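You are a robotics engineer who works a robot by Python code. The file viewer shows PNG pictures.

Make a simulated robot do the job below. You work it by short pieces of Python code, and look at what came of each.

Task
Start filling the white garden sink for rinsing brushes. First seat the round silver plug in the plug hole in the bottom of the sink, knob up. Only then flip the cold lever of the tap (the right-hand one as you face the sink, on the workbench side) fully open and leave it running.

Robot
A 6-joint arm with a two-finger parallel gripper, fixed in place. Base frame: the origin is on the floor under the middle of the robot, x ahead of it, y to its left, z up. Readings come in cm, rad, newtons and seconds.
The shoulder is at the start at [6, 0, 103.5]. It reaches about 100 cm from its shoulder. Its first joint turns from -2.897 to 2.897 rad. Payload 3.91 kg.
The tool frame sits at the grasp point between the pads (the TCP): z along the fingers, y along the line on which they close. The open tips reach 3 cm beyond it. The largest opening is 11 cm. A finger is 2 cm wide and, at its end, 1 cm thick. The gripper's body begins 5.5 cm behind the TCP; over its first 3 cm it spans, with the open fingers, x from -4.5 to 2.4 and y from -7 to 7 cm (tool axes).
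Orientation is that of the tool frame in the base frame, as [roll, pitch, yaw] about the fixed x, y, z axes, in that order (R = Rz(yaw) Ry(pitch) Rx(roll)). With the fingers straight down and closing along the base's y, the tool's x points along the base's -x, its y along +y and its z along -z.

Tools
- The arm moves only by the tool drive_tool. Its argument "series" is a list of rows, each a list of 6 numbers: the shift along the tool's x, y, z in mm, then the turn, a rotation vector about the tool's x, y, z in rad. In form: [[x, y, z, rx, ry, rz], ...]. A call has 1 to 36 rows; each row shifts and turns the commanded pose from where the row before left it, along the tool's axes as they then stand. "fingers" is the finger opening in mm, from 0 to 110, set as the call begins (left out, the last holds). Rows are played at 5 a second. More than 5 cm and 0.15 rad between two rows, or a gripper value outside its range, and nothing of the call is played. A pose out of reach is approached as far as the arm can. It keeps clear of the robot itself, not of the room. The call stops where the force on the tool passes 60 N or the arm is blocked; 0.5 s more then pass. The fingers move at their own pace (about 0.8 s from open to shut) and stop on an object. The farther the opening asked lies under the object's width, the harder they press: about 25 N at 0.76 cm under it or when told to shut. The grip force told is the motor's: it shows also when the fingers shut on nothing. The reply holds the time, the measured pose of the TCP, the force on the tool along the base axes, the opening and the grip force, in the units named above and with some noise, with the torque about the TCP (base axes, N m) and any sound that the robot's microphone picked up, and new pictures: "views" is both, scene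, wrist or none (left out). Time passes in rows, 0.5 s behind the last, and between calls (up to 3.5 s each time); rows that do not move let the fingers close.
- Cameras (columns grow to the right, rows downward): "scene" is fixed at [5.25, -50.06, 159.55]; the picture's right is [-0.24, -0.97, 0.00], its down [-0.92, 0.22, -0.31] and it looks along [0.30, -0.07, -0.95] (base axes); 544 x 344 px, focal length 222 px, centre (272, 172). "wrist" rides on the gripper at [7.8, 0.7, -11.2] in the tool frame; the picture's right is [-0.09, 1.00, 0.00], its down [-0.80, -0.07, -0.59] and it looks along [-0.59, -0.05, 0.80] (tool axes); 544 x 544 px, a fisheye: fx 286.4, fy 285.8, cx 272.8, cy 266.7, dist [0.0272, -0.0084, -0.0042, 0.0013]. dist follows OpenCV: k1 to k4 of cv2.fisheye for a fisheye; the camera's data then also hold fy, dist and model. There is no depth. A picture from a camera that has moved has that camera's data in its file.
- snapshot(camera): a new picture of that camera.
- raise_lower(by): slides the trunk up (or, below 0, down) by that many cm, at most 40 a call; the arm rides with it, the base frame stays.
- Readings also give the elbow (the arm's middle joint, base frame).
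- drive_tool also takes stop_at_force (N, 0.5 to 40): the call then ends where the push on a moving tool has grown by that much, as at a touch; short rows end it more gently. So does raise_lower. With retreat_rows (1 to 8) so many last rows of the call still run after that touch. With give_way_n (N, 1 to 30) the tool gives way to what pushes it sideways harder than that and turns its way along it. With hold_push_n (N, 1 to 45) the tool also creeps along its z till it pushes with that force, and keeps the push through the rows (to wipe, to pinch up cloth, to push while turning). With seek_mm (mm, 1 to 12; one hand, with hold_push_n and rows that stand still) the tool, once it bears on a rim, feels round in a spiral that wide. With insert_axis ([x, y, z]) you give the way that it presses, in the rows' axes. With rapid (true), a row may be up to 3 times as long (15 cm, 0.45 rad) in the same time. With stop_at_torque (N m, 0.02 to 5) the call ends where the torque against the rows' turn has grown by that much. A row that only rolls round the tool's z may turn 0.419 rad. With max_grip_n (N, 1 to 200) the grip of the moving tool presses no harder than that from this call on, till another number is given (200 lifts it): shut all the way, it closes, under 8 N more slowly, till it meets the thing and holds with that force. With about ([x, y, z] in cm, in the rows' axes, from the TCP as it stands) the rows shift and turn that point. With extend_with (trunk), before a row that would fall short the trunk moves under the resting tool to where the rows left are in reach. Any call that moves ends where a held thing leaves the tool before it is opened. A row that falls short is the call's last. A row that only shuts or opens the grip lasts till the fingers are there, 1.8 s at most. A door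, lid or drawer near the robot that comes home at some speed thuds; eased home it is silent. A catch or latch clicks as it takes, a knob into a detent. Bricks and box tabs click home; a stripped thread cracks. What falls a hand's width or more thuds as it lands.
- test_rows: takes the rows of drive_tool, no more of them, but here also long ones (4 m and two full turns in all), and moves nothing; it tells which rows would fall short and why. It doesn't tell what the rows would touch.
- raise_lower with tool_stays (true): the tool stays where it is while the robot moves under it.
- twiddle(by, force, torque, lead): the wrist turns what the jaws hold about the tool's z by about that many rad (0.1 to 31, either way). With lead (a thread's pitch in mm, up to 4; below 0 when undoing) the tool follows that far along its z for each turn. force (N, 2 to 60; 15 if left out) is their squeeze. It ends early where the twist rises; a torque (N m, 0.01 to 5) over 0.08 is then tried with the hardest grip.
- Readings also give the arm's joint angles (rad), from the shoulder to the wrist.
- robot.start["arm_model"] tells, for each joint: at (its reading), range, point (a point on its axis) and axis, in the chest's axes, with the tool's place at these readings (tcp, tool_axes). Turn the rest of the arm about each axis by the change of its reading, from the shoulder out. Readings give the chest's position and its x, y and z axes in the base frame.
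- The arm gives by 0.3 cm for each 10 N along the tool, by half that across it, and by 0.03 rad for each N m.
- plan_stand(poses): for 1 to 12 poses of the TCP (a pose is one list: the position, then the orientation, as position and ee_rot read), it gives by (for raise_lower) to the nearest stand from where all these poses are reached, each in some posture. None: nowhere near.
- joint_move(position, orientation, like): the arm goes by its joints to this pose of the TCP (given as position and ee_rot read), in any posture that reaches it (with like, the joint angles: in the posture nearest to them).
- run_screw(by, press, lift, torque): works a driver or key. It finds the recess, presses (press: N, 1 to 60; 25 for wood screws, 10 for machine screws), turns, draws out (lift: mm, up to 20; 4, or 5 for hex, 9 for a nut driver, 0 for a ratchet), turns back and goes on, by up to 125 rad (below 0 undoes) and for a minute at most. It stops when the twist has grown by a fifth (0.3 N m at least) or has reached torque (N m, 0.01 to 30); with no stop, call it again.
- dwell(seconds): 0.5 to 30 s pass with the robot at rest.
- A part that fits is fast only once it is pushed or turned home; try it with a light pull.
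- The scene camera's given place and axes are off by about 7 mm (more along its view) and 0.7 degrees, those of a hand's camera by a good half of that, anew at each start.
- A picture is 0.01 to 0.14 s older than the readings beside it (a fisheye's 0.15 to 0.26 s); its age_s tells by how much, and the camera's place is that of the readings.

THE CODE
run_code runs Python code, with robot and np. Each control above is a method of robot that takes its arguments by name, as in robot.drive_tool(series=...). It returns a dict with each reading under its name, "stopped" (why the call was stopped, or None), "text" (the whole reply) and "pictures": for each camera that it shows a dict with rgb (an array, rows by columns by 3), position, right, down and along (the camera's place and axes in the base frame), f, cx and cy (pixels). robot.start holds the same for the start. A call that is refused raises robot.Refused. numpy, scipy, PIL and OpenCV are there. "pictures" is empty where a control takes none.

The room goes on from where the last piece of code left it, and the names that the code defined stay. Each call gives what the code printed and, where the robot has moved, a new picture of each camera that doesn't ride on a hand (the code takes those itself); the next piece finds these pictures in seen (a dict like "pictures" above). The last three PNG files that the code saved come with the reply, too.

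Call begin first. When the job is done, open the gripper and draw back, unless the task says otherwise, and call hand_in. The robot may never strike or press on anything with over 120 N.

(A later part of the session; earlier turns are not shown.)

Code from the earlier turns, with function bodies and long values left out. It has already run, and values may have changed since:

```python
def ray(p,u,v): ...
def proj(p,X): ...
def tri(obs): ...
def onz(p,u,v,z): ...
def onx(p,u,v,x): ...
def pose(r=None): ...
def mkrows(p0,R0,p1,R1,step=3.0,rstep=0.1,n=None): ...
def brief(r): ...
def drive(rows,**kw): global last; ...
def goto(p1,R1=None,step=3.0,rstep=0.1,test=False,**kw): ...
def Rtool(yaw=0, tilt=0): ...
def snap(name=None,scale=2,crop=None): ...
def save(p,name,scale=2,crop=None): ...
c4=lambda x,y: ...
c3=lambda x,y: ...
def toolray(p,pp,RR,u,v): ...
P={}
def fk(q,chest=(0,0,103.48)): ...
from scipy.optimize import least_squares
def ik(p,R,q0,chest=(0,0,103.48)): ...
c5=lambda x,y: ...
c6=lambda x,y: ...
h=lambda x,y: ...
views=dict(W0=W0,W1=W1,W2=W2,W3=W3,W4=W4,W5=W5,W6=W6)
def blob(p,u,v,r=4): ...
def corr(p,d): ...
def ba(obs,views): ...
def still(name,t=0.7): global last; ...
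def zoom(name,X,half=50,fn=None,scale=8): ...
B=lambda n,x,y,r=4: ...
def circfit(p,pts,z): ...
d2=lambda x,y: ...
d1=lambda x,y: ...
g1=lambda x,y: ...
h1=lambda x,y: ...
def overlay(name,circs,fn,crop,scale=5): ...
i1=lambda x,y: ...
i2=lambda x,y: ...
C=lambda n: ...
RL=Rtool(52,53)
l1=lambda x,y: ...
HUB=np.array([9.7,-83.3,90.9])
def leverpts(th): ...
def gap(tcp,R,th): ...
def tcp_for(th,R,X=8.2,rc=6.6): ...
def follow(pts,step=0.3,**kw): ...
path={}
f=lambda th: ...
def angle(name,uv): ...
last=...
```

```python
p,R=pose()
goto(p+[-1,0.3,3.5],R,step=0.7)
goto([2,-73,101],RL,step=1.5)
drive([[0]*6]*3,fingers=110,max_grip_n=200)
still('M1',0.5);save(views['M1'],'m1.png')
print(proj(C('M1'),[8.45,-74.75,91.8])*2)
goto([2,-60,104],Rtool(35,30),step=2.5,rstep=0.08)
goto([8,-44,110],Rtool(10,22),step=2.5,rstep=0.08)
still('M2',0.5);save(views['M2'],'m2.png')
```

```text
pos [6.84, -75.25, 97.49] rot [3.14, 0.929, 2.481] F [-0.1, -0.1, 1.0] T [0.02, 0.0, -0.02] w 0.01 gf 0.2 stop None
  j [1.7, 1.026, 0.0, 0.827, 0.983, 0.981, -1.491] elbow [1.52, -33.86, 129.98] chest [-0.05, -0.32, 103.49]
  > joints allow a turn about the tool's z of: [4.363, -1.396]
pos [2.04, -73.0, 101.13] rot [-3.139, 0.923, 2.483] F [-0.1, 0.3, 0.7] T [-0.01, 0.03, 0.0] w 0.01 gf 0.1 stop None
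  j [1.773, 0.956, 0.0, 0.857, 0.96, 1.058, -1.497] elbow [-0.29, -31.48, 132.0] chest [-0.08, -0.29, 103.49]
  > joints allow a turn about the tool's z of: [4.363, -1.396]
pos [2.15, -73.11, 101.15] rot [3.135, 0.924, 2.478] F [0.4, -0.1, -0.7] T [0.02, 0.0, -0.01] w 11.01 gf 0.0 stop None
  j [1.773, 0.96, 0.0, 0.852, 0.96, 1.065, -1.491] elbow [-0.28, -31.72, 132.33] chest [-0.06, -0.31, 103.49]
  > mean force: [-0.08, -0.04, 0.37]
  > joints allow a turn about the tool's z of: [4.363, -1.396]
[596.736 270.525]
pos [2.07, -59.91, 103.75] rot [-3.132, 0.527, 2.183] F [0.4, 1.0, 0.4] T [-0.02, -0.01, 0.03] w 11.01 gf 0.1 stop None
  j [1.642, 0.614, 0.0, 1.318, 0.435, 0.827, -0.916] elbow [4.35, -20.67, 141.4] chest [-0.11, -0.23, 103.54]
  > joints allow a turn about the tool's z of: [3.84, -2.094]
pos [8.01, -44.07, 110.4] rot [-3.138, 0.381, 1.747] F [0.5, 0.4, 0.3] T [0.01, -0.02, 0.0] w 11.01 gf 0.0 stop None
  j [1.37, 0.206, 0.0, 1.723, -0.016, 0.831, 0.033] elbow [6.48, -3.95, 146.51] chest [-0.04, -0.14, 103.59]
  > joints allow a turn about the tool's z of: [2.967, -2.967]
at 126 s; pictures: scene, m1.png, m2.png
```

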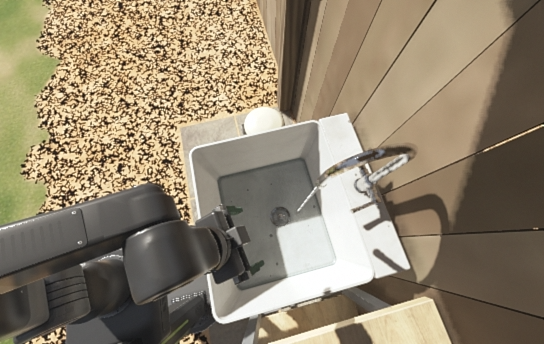

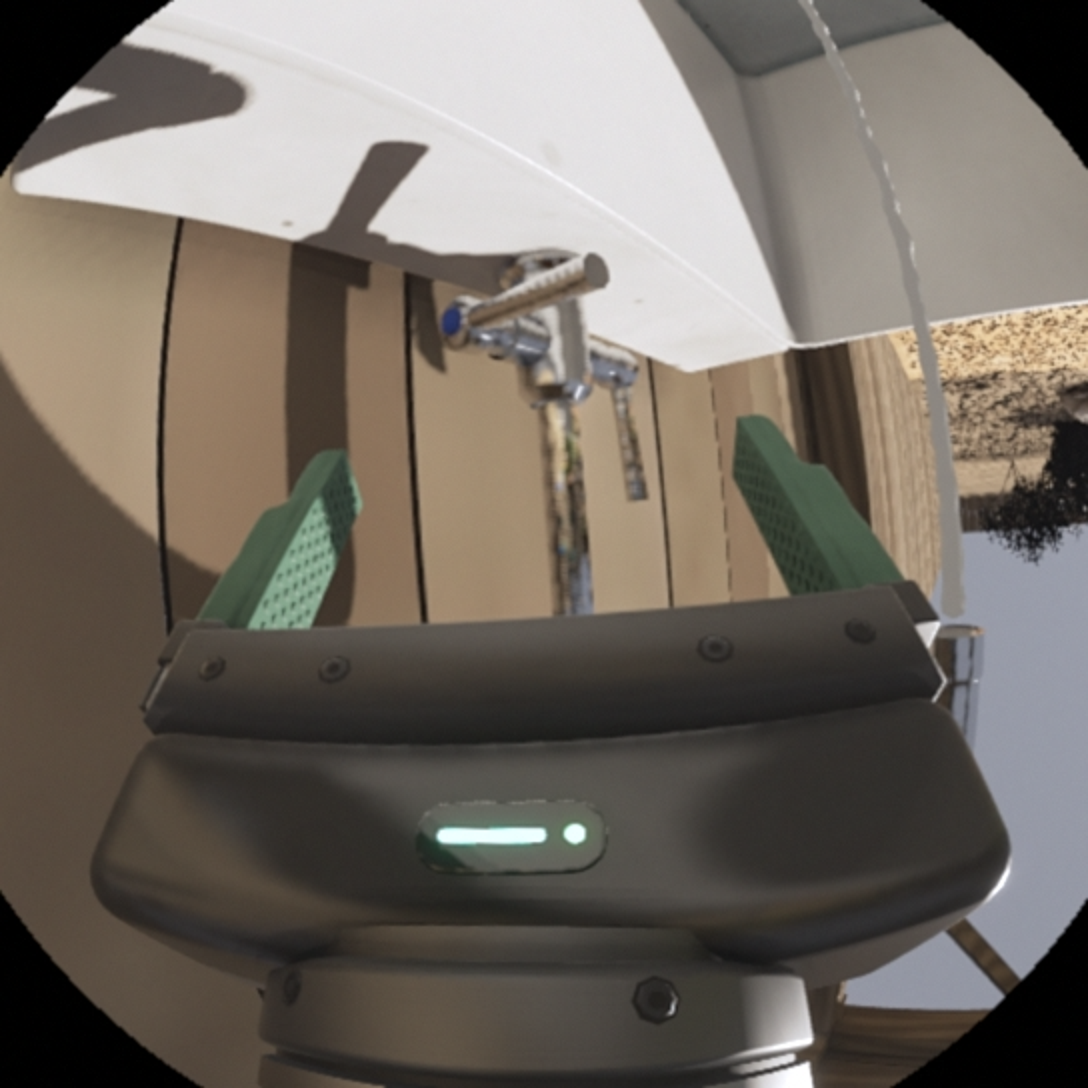

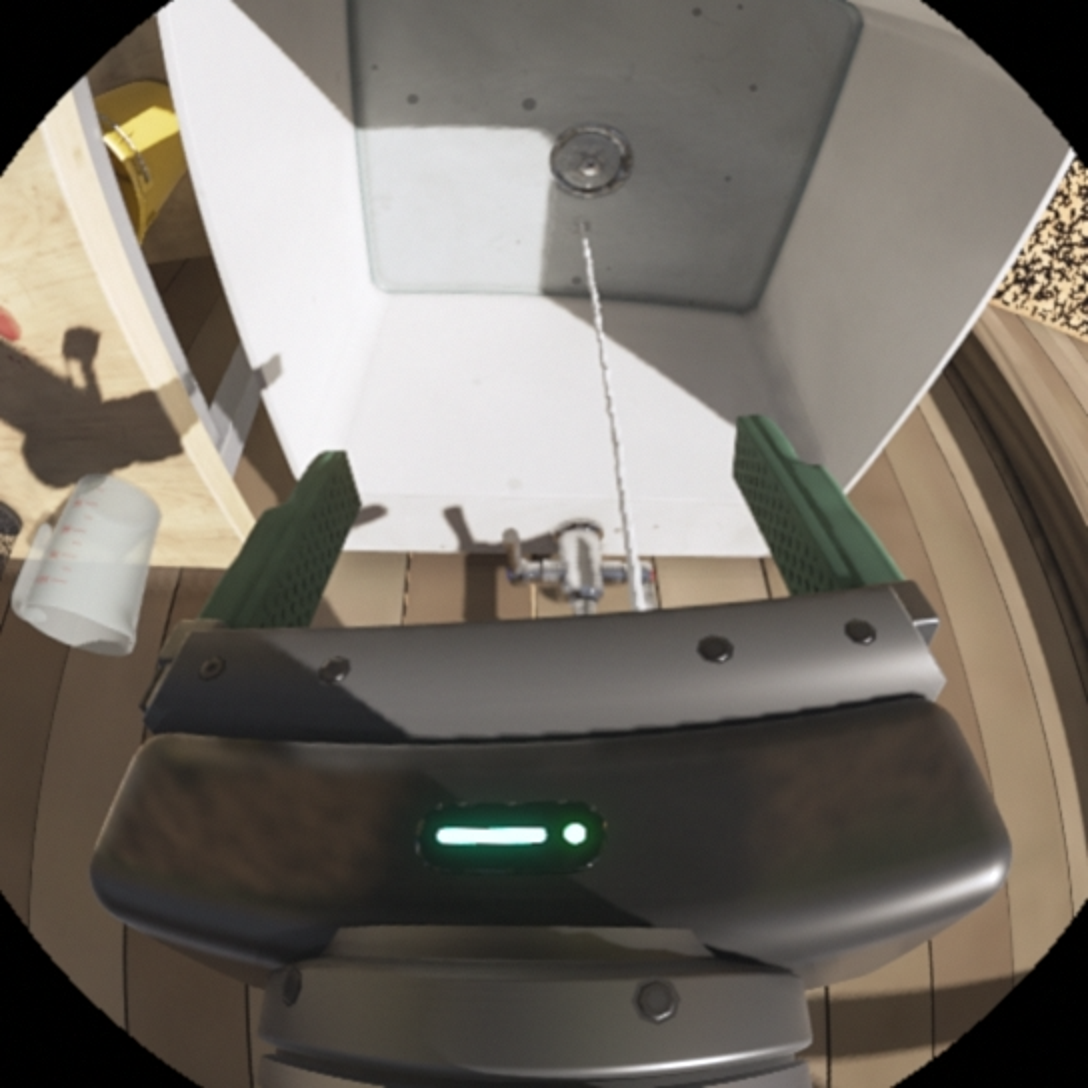

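```python
goto([30,-32,112],Rtool(45,5),step=3,rstep=0.1)
goto([43,-19,111],Rtool(90,0),step=3,rstep=0.1)
sc=robot.snapshot(camera='scene')['pictures']['scene']
save(sc,'final.png',4,(170,100,450,344))
```

```text
pos [29.93, -31.99, 111.91] rot [3.138, 0.091, 2.352] F [0.2, -0.7, -0.2] T [0.0, -0.02, 0.04] w 11.01 gf 0.1 stop None
  j [0.764, 0.211, 0.0, 1.623, 0.0, 1.215, 0.024] elbow [9.07, -2.84, 146.79] chest [0.01, -0.06, 103.53]
  > joints allow a turn about the tool's z of: [2.967, -2.967]
pos [43.2, -19.05, 110.85] rot [-3.14, -0.004, -3.139] F [-1.0, 0.3, -0.3] T [-0.03, 0.0, 0.0] w 11.01 gf 0.0 stop None
  j [0.314, 0.3, 0.0, 1.55, -0.003, 1.293, -0.316] elbow [13.71, -2.3, 146.16] chest [0.05, -0.03, 103.53]
  > joints allow a turn about the tool's z of: [3.316, -2.618]
at 131 s; pictures: scene, final.png
```

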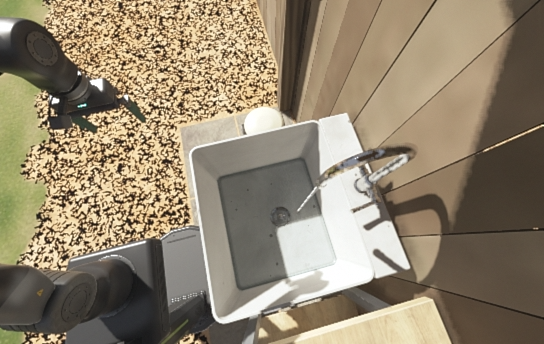

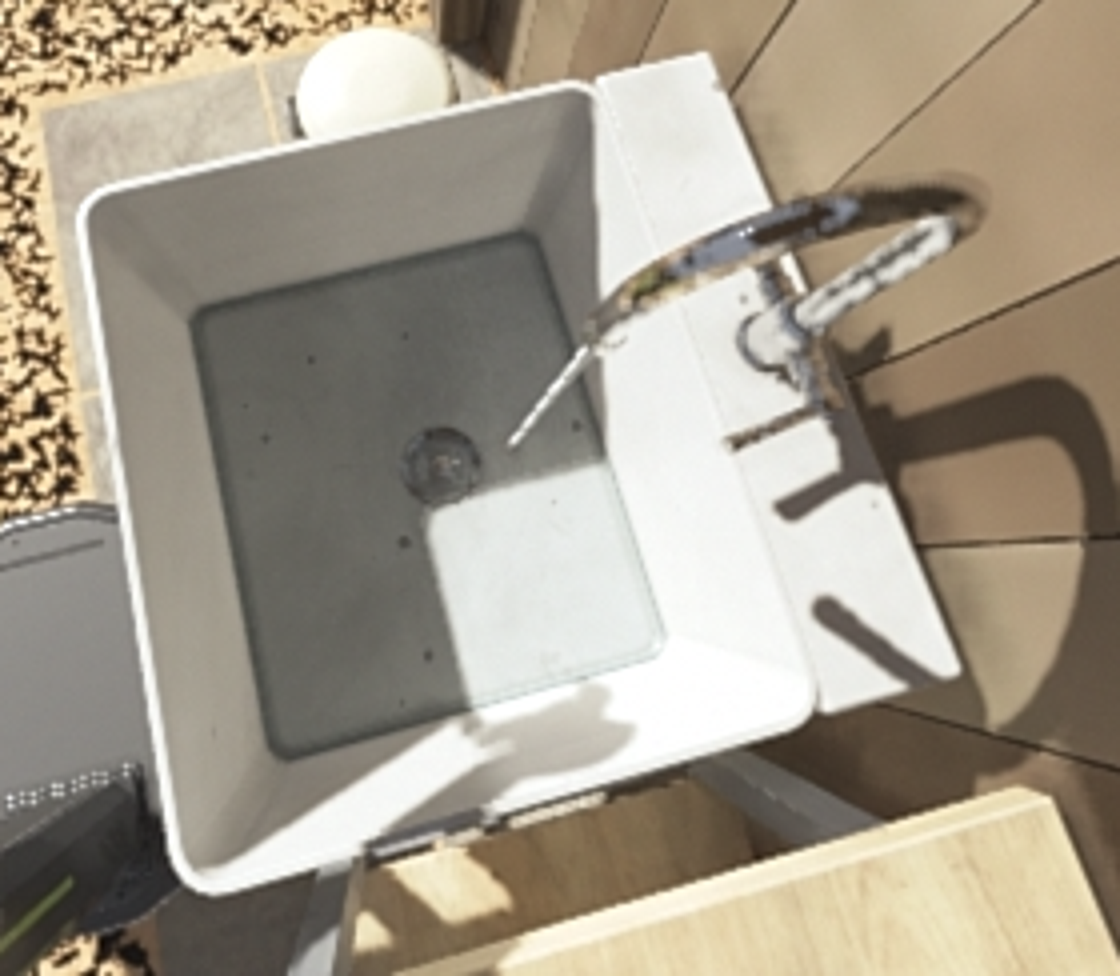

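Request:
hand_in()

```text
Handed in.
```

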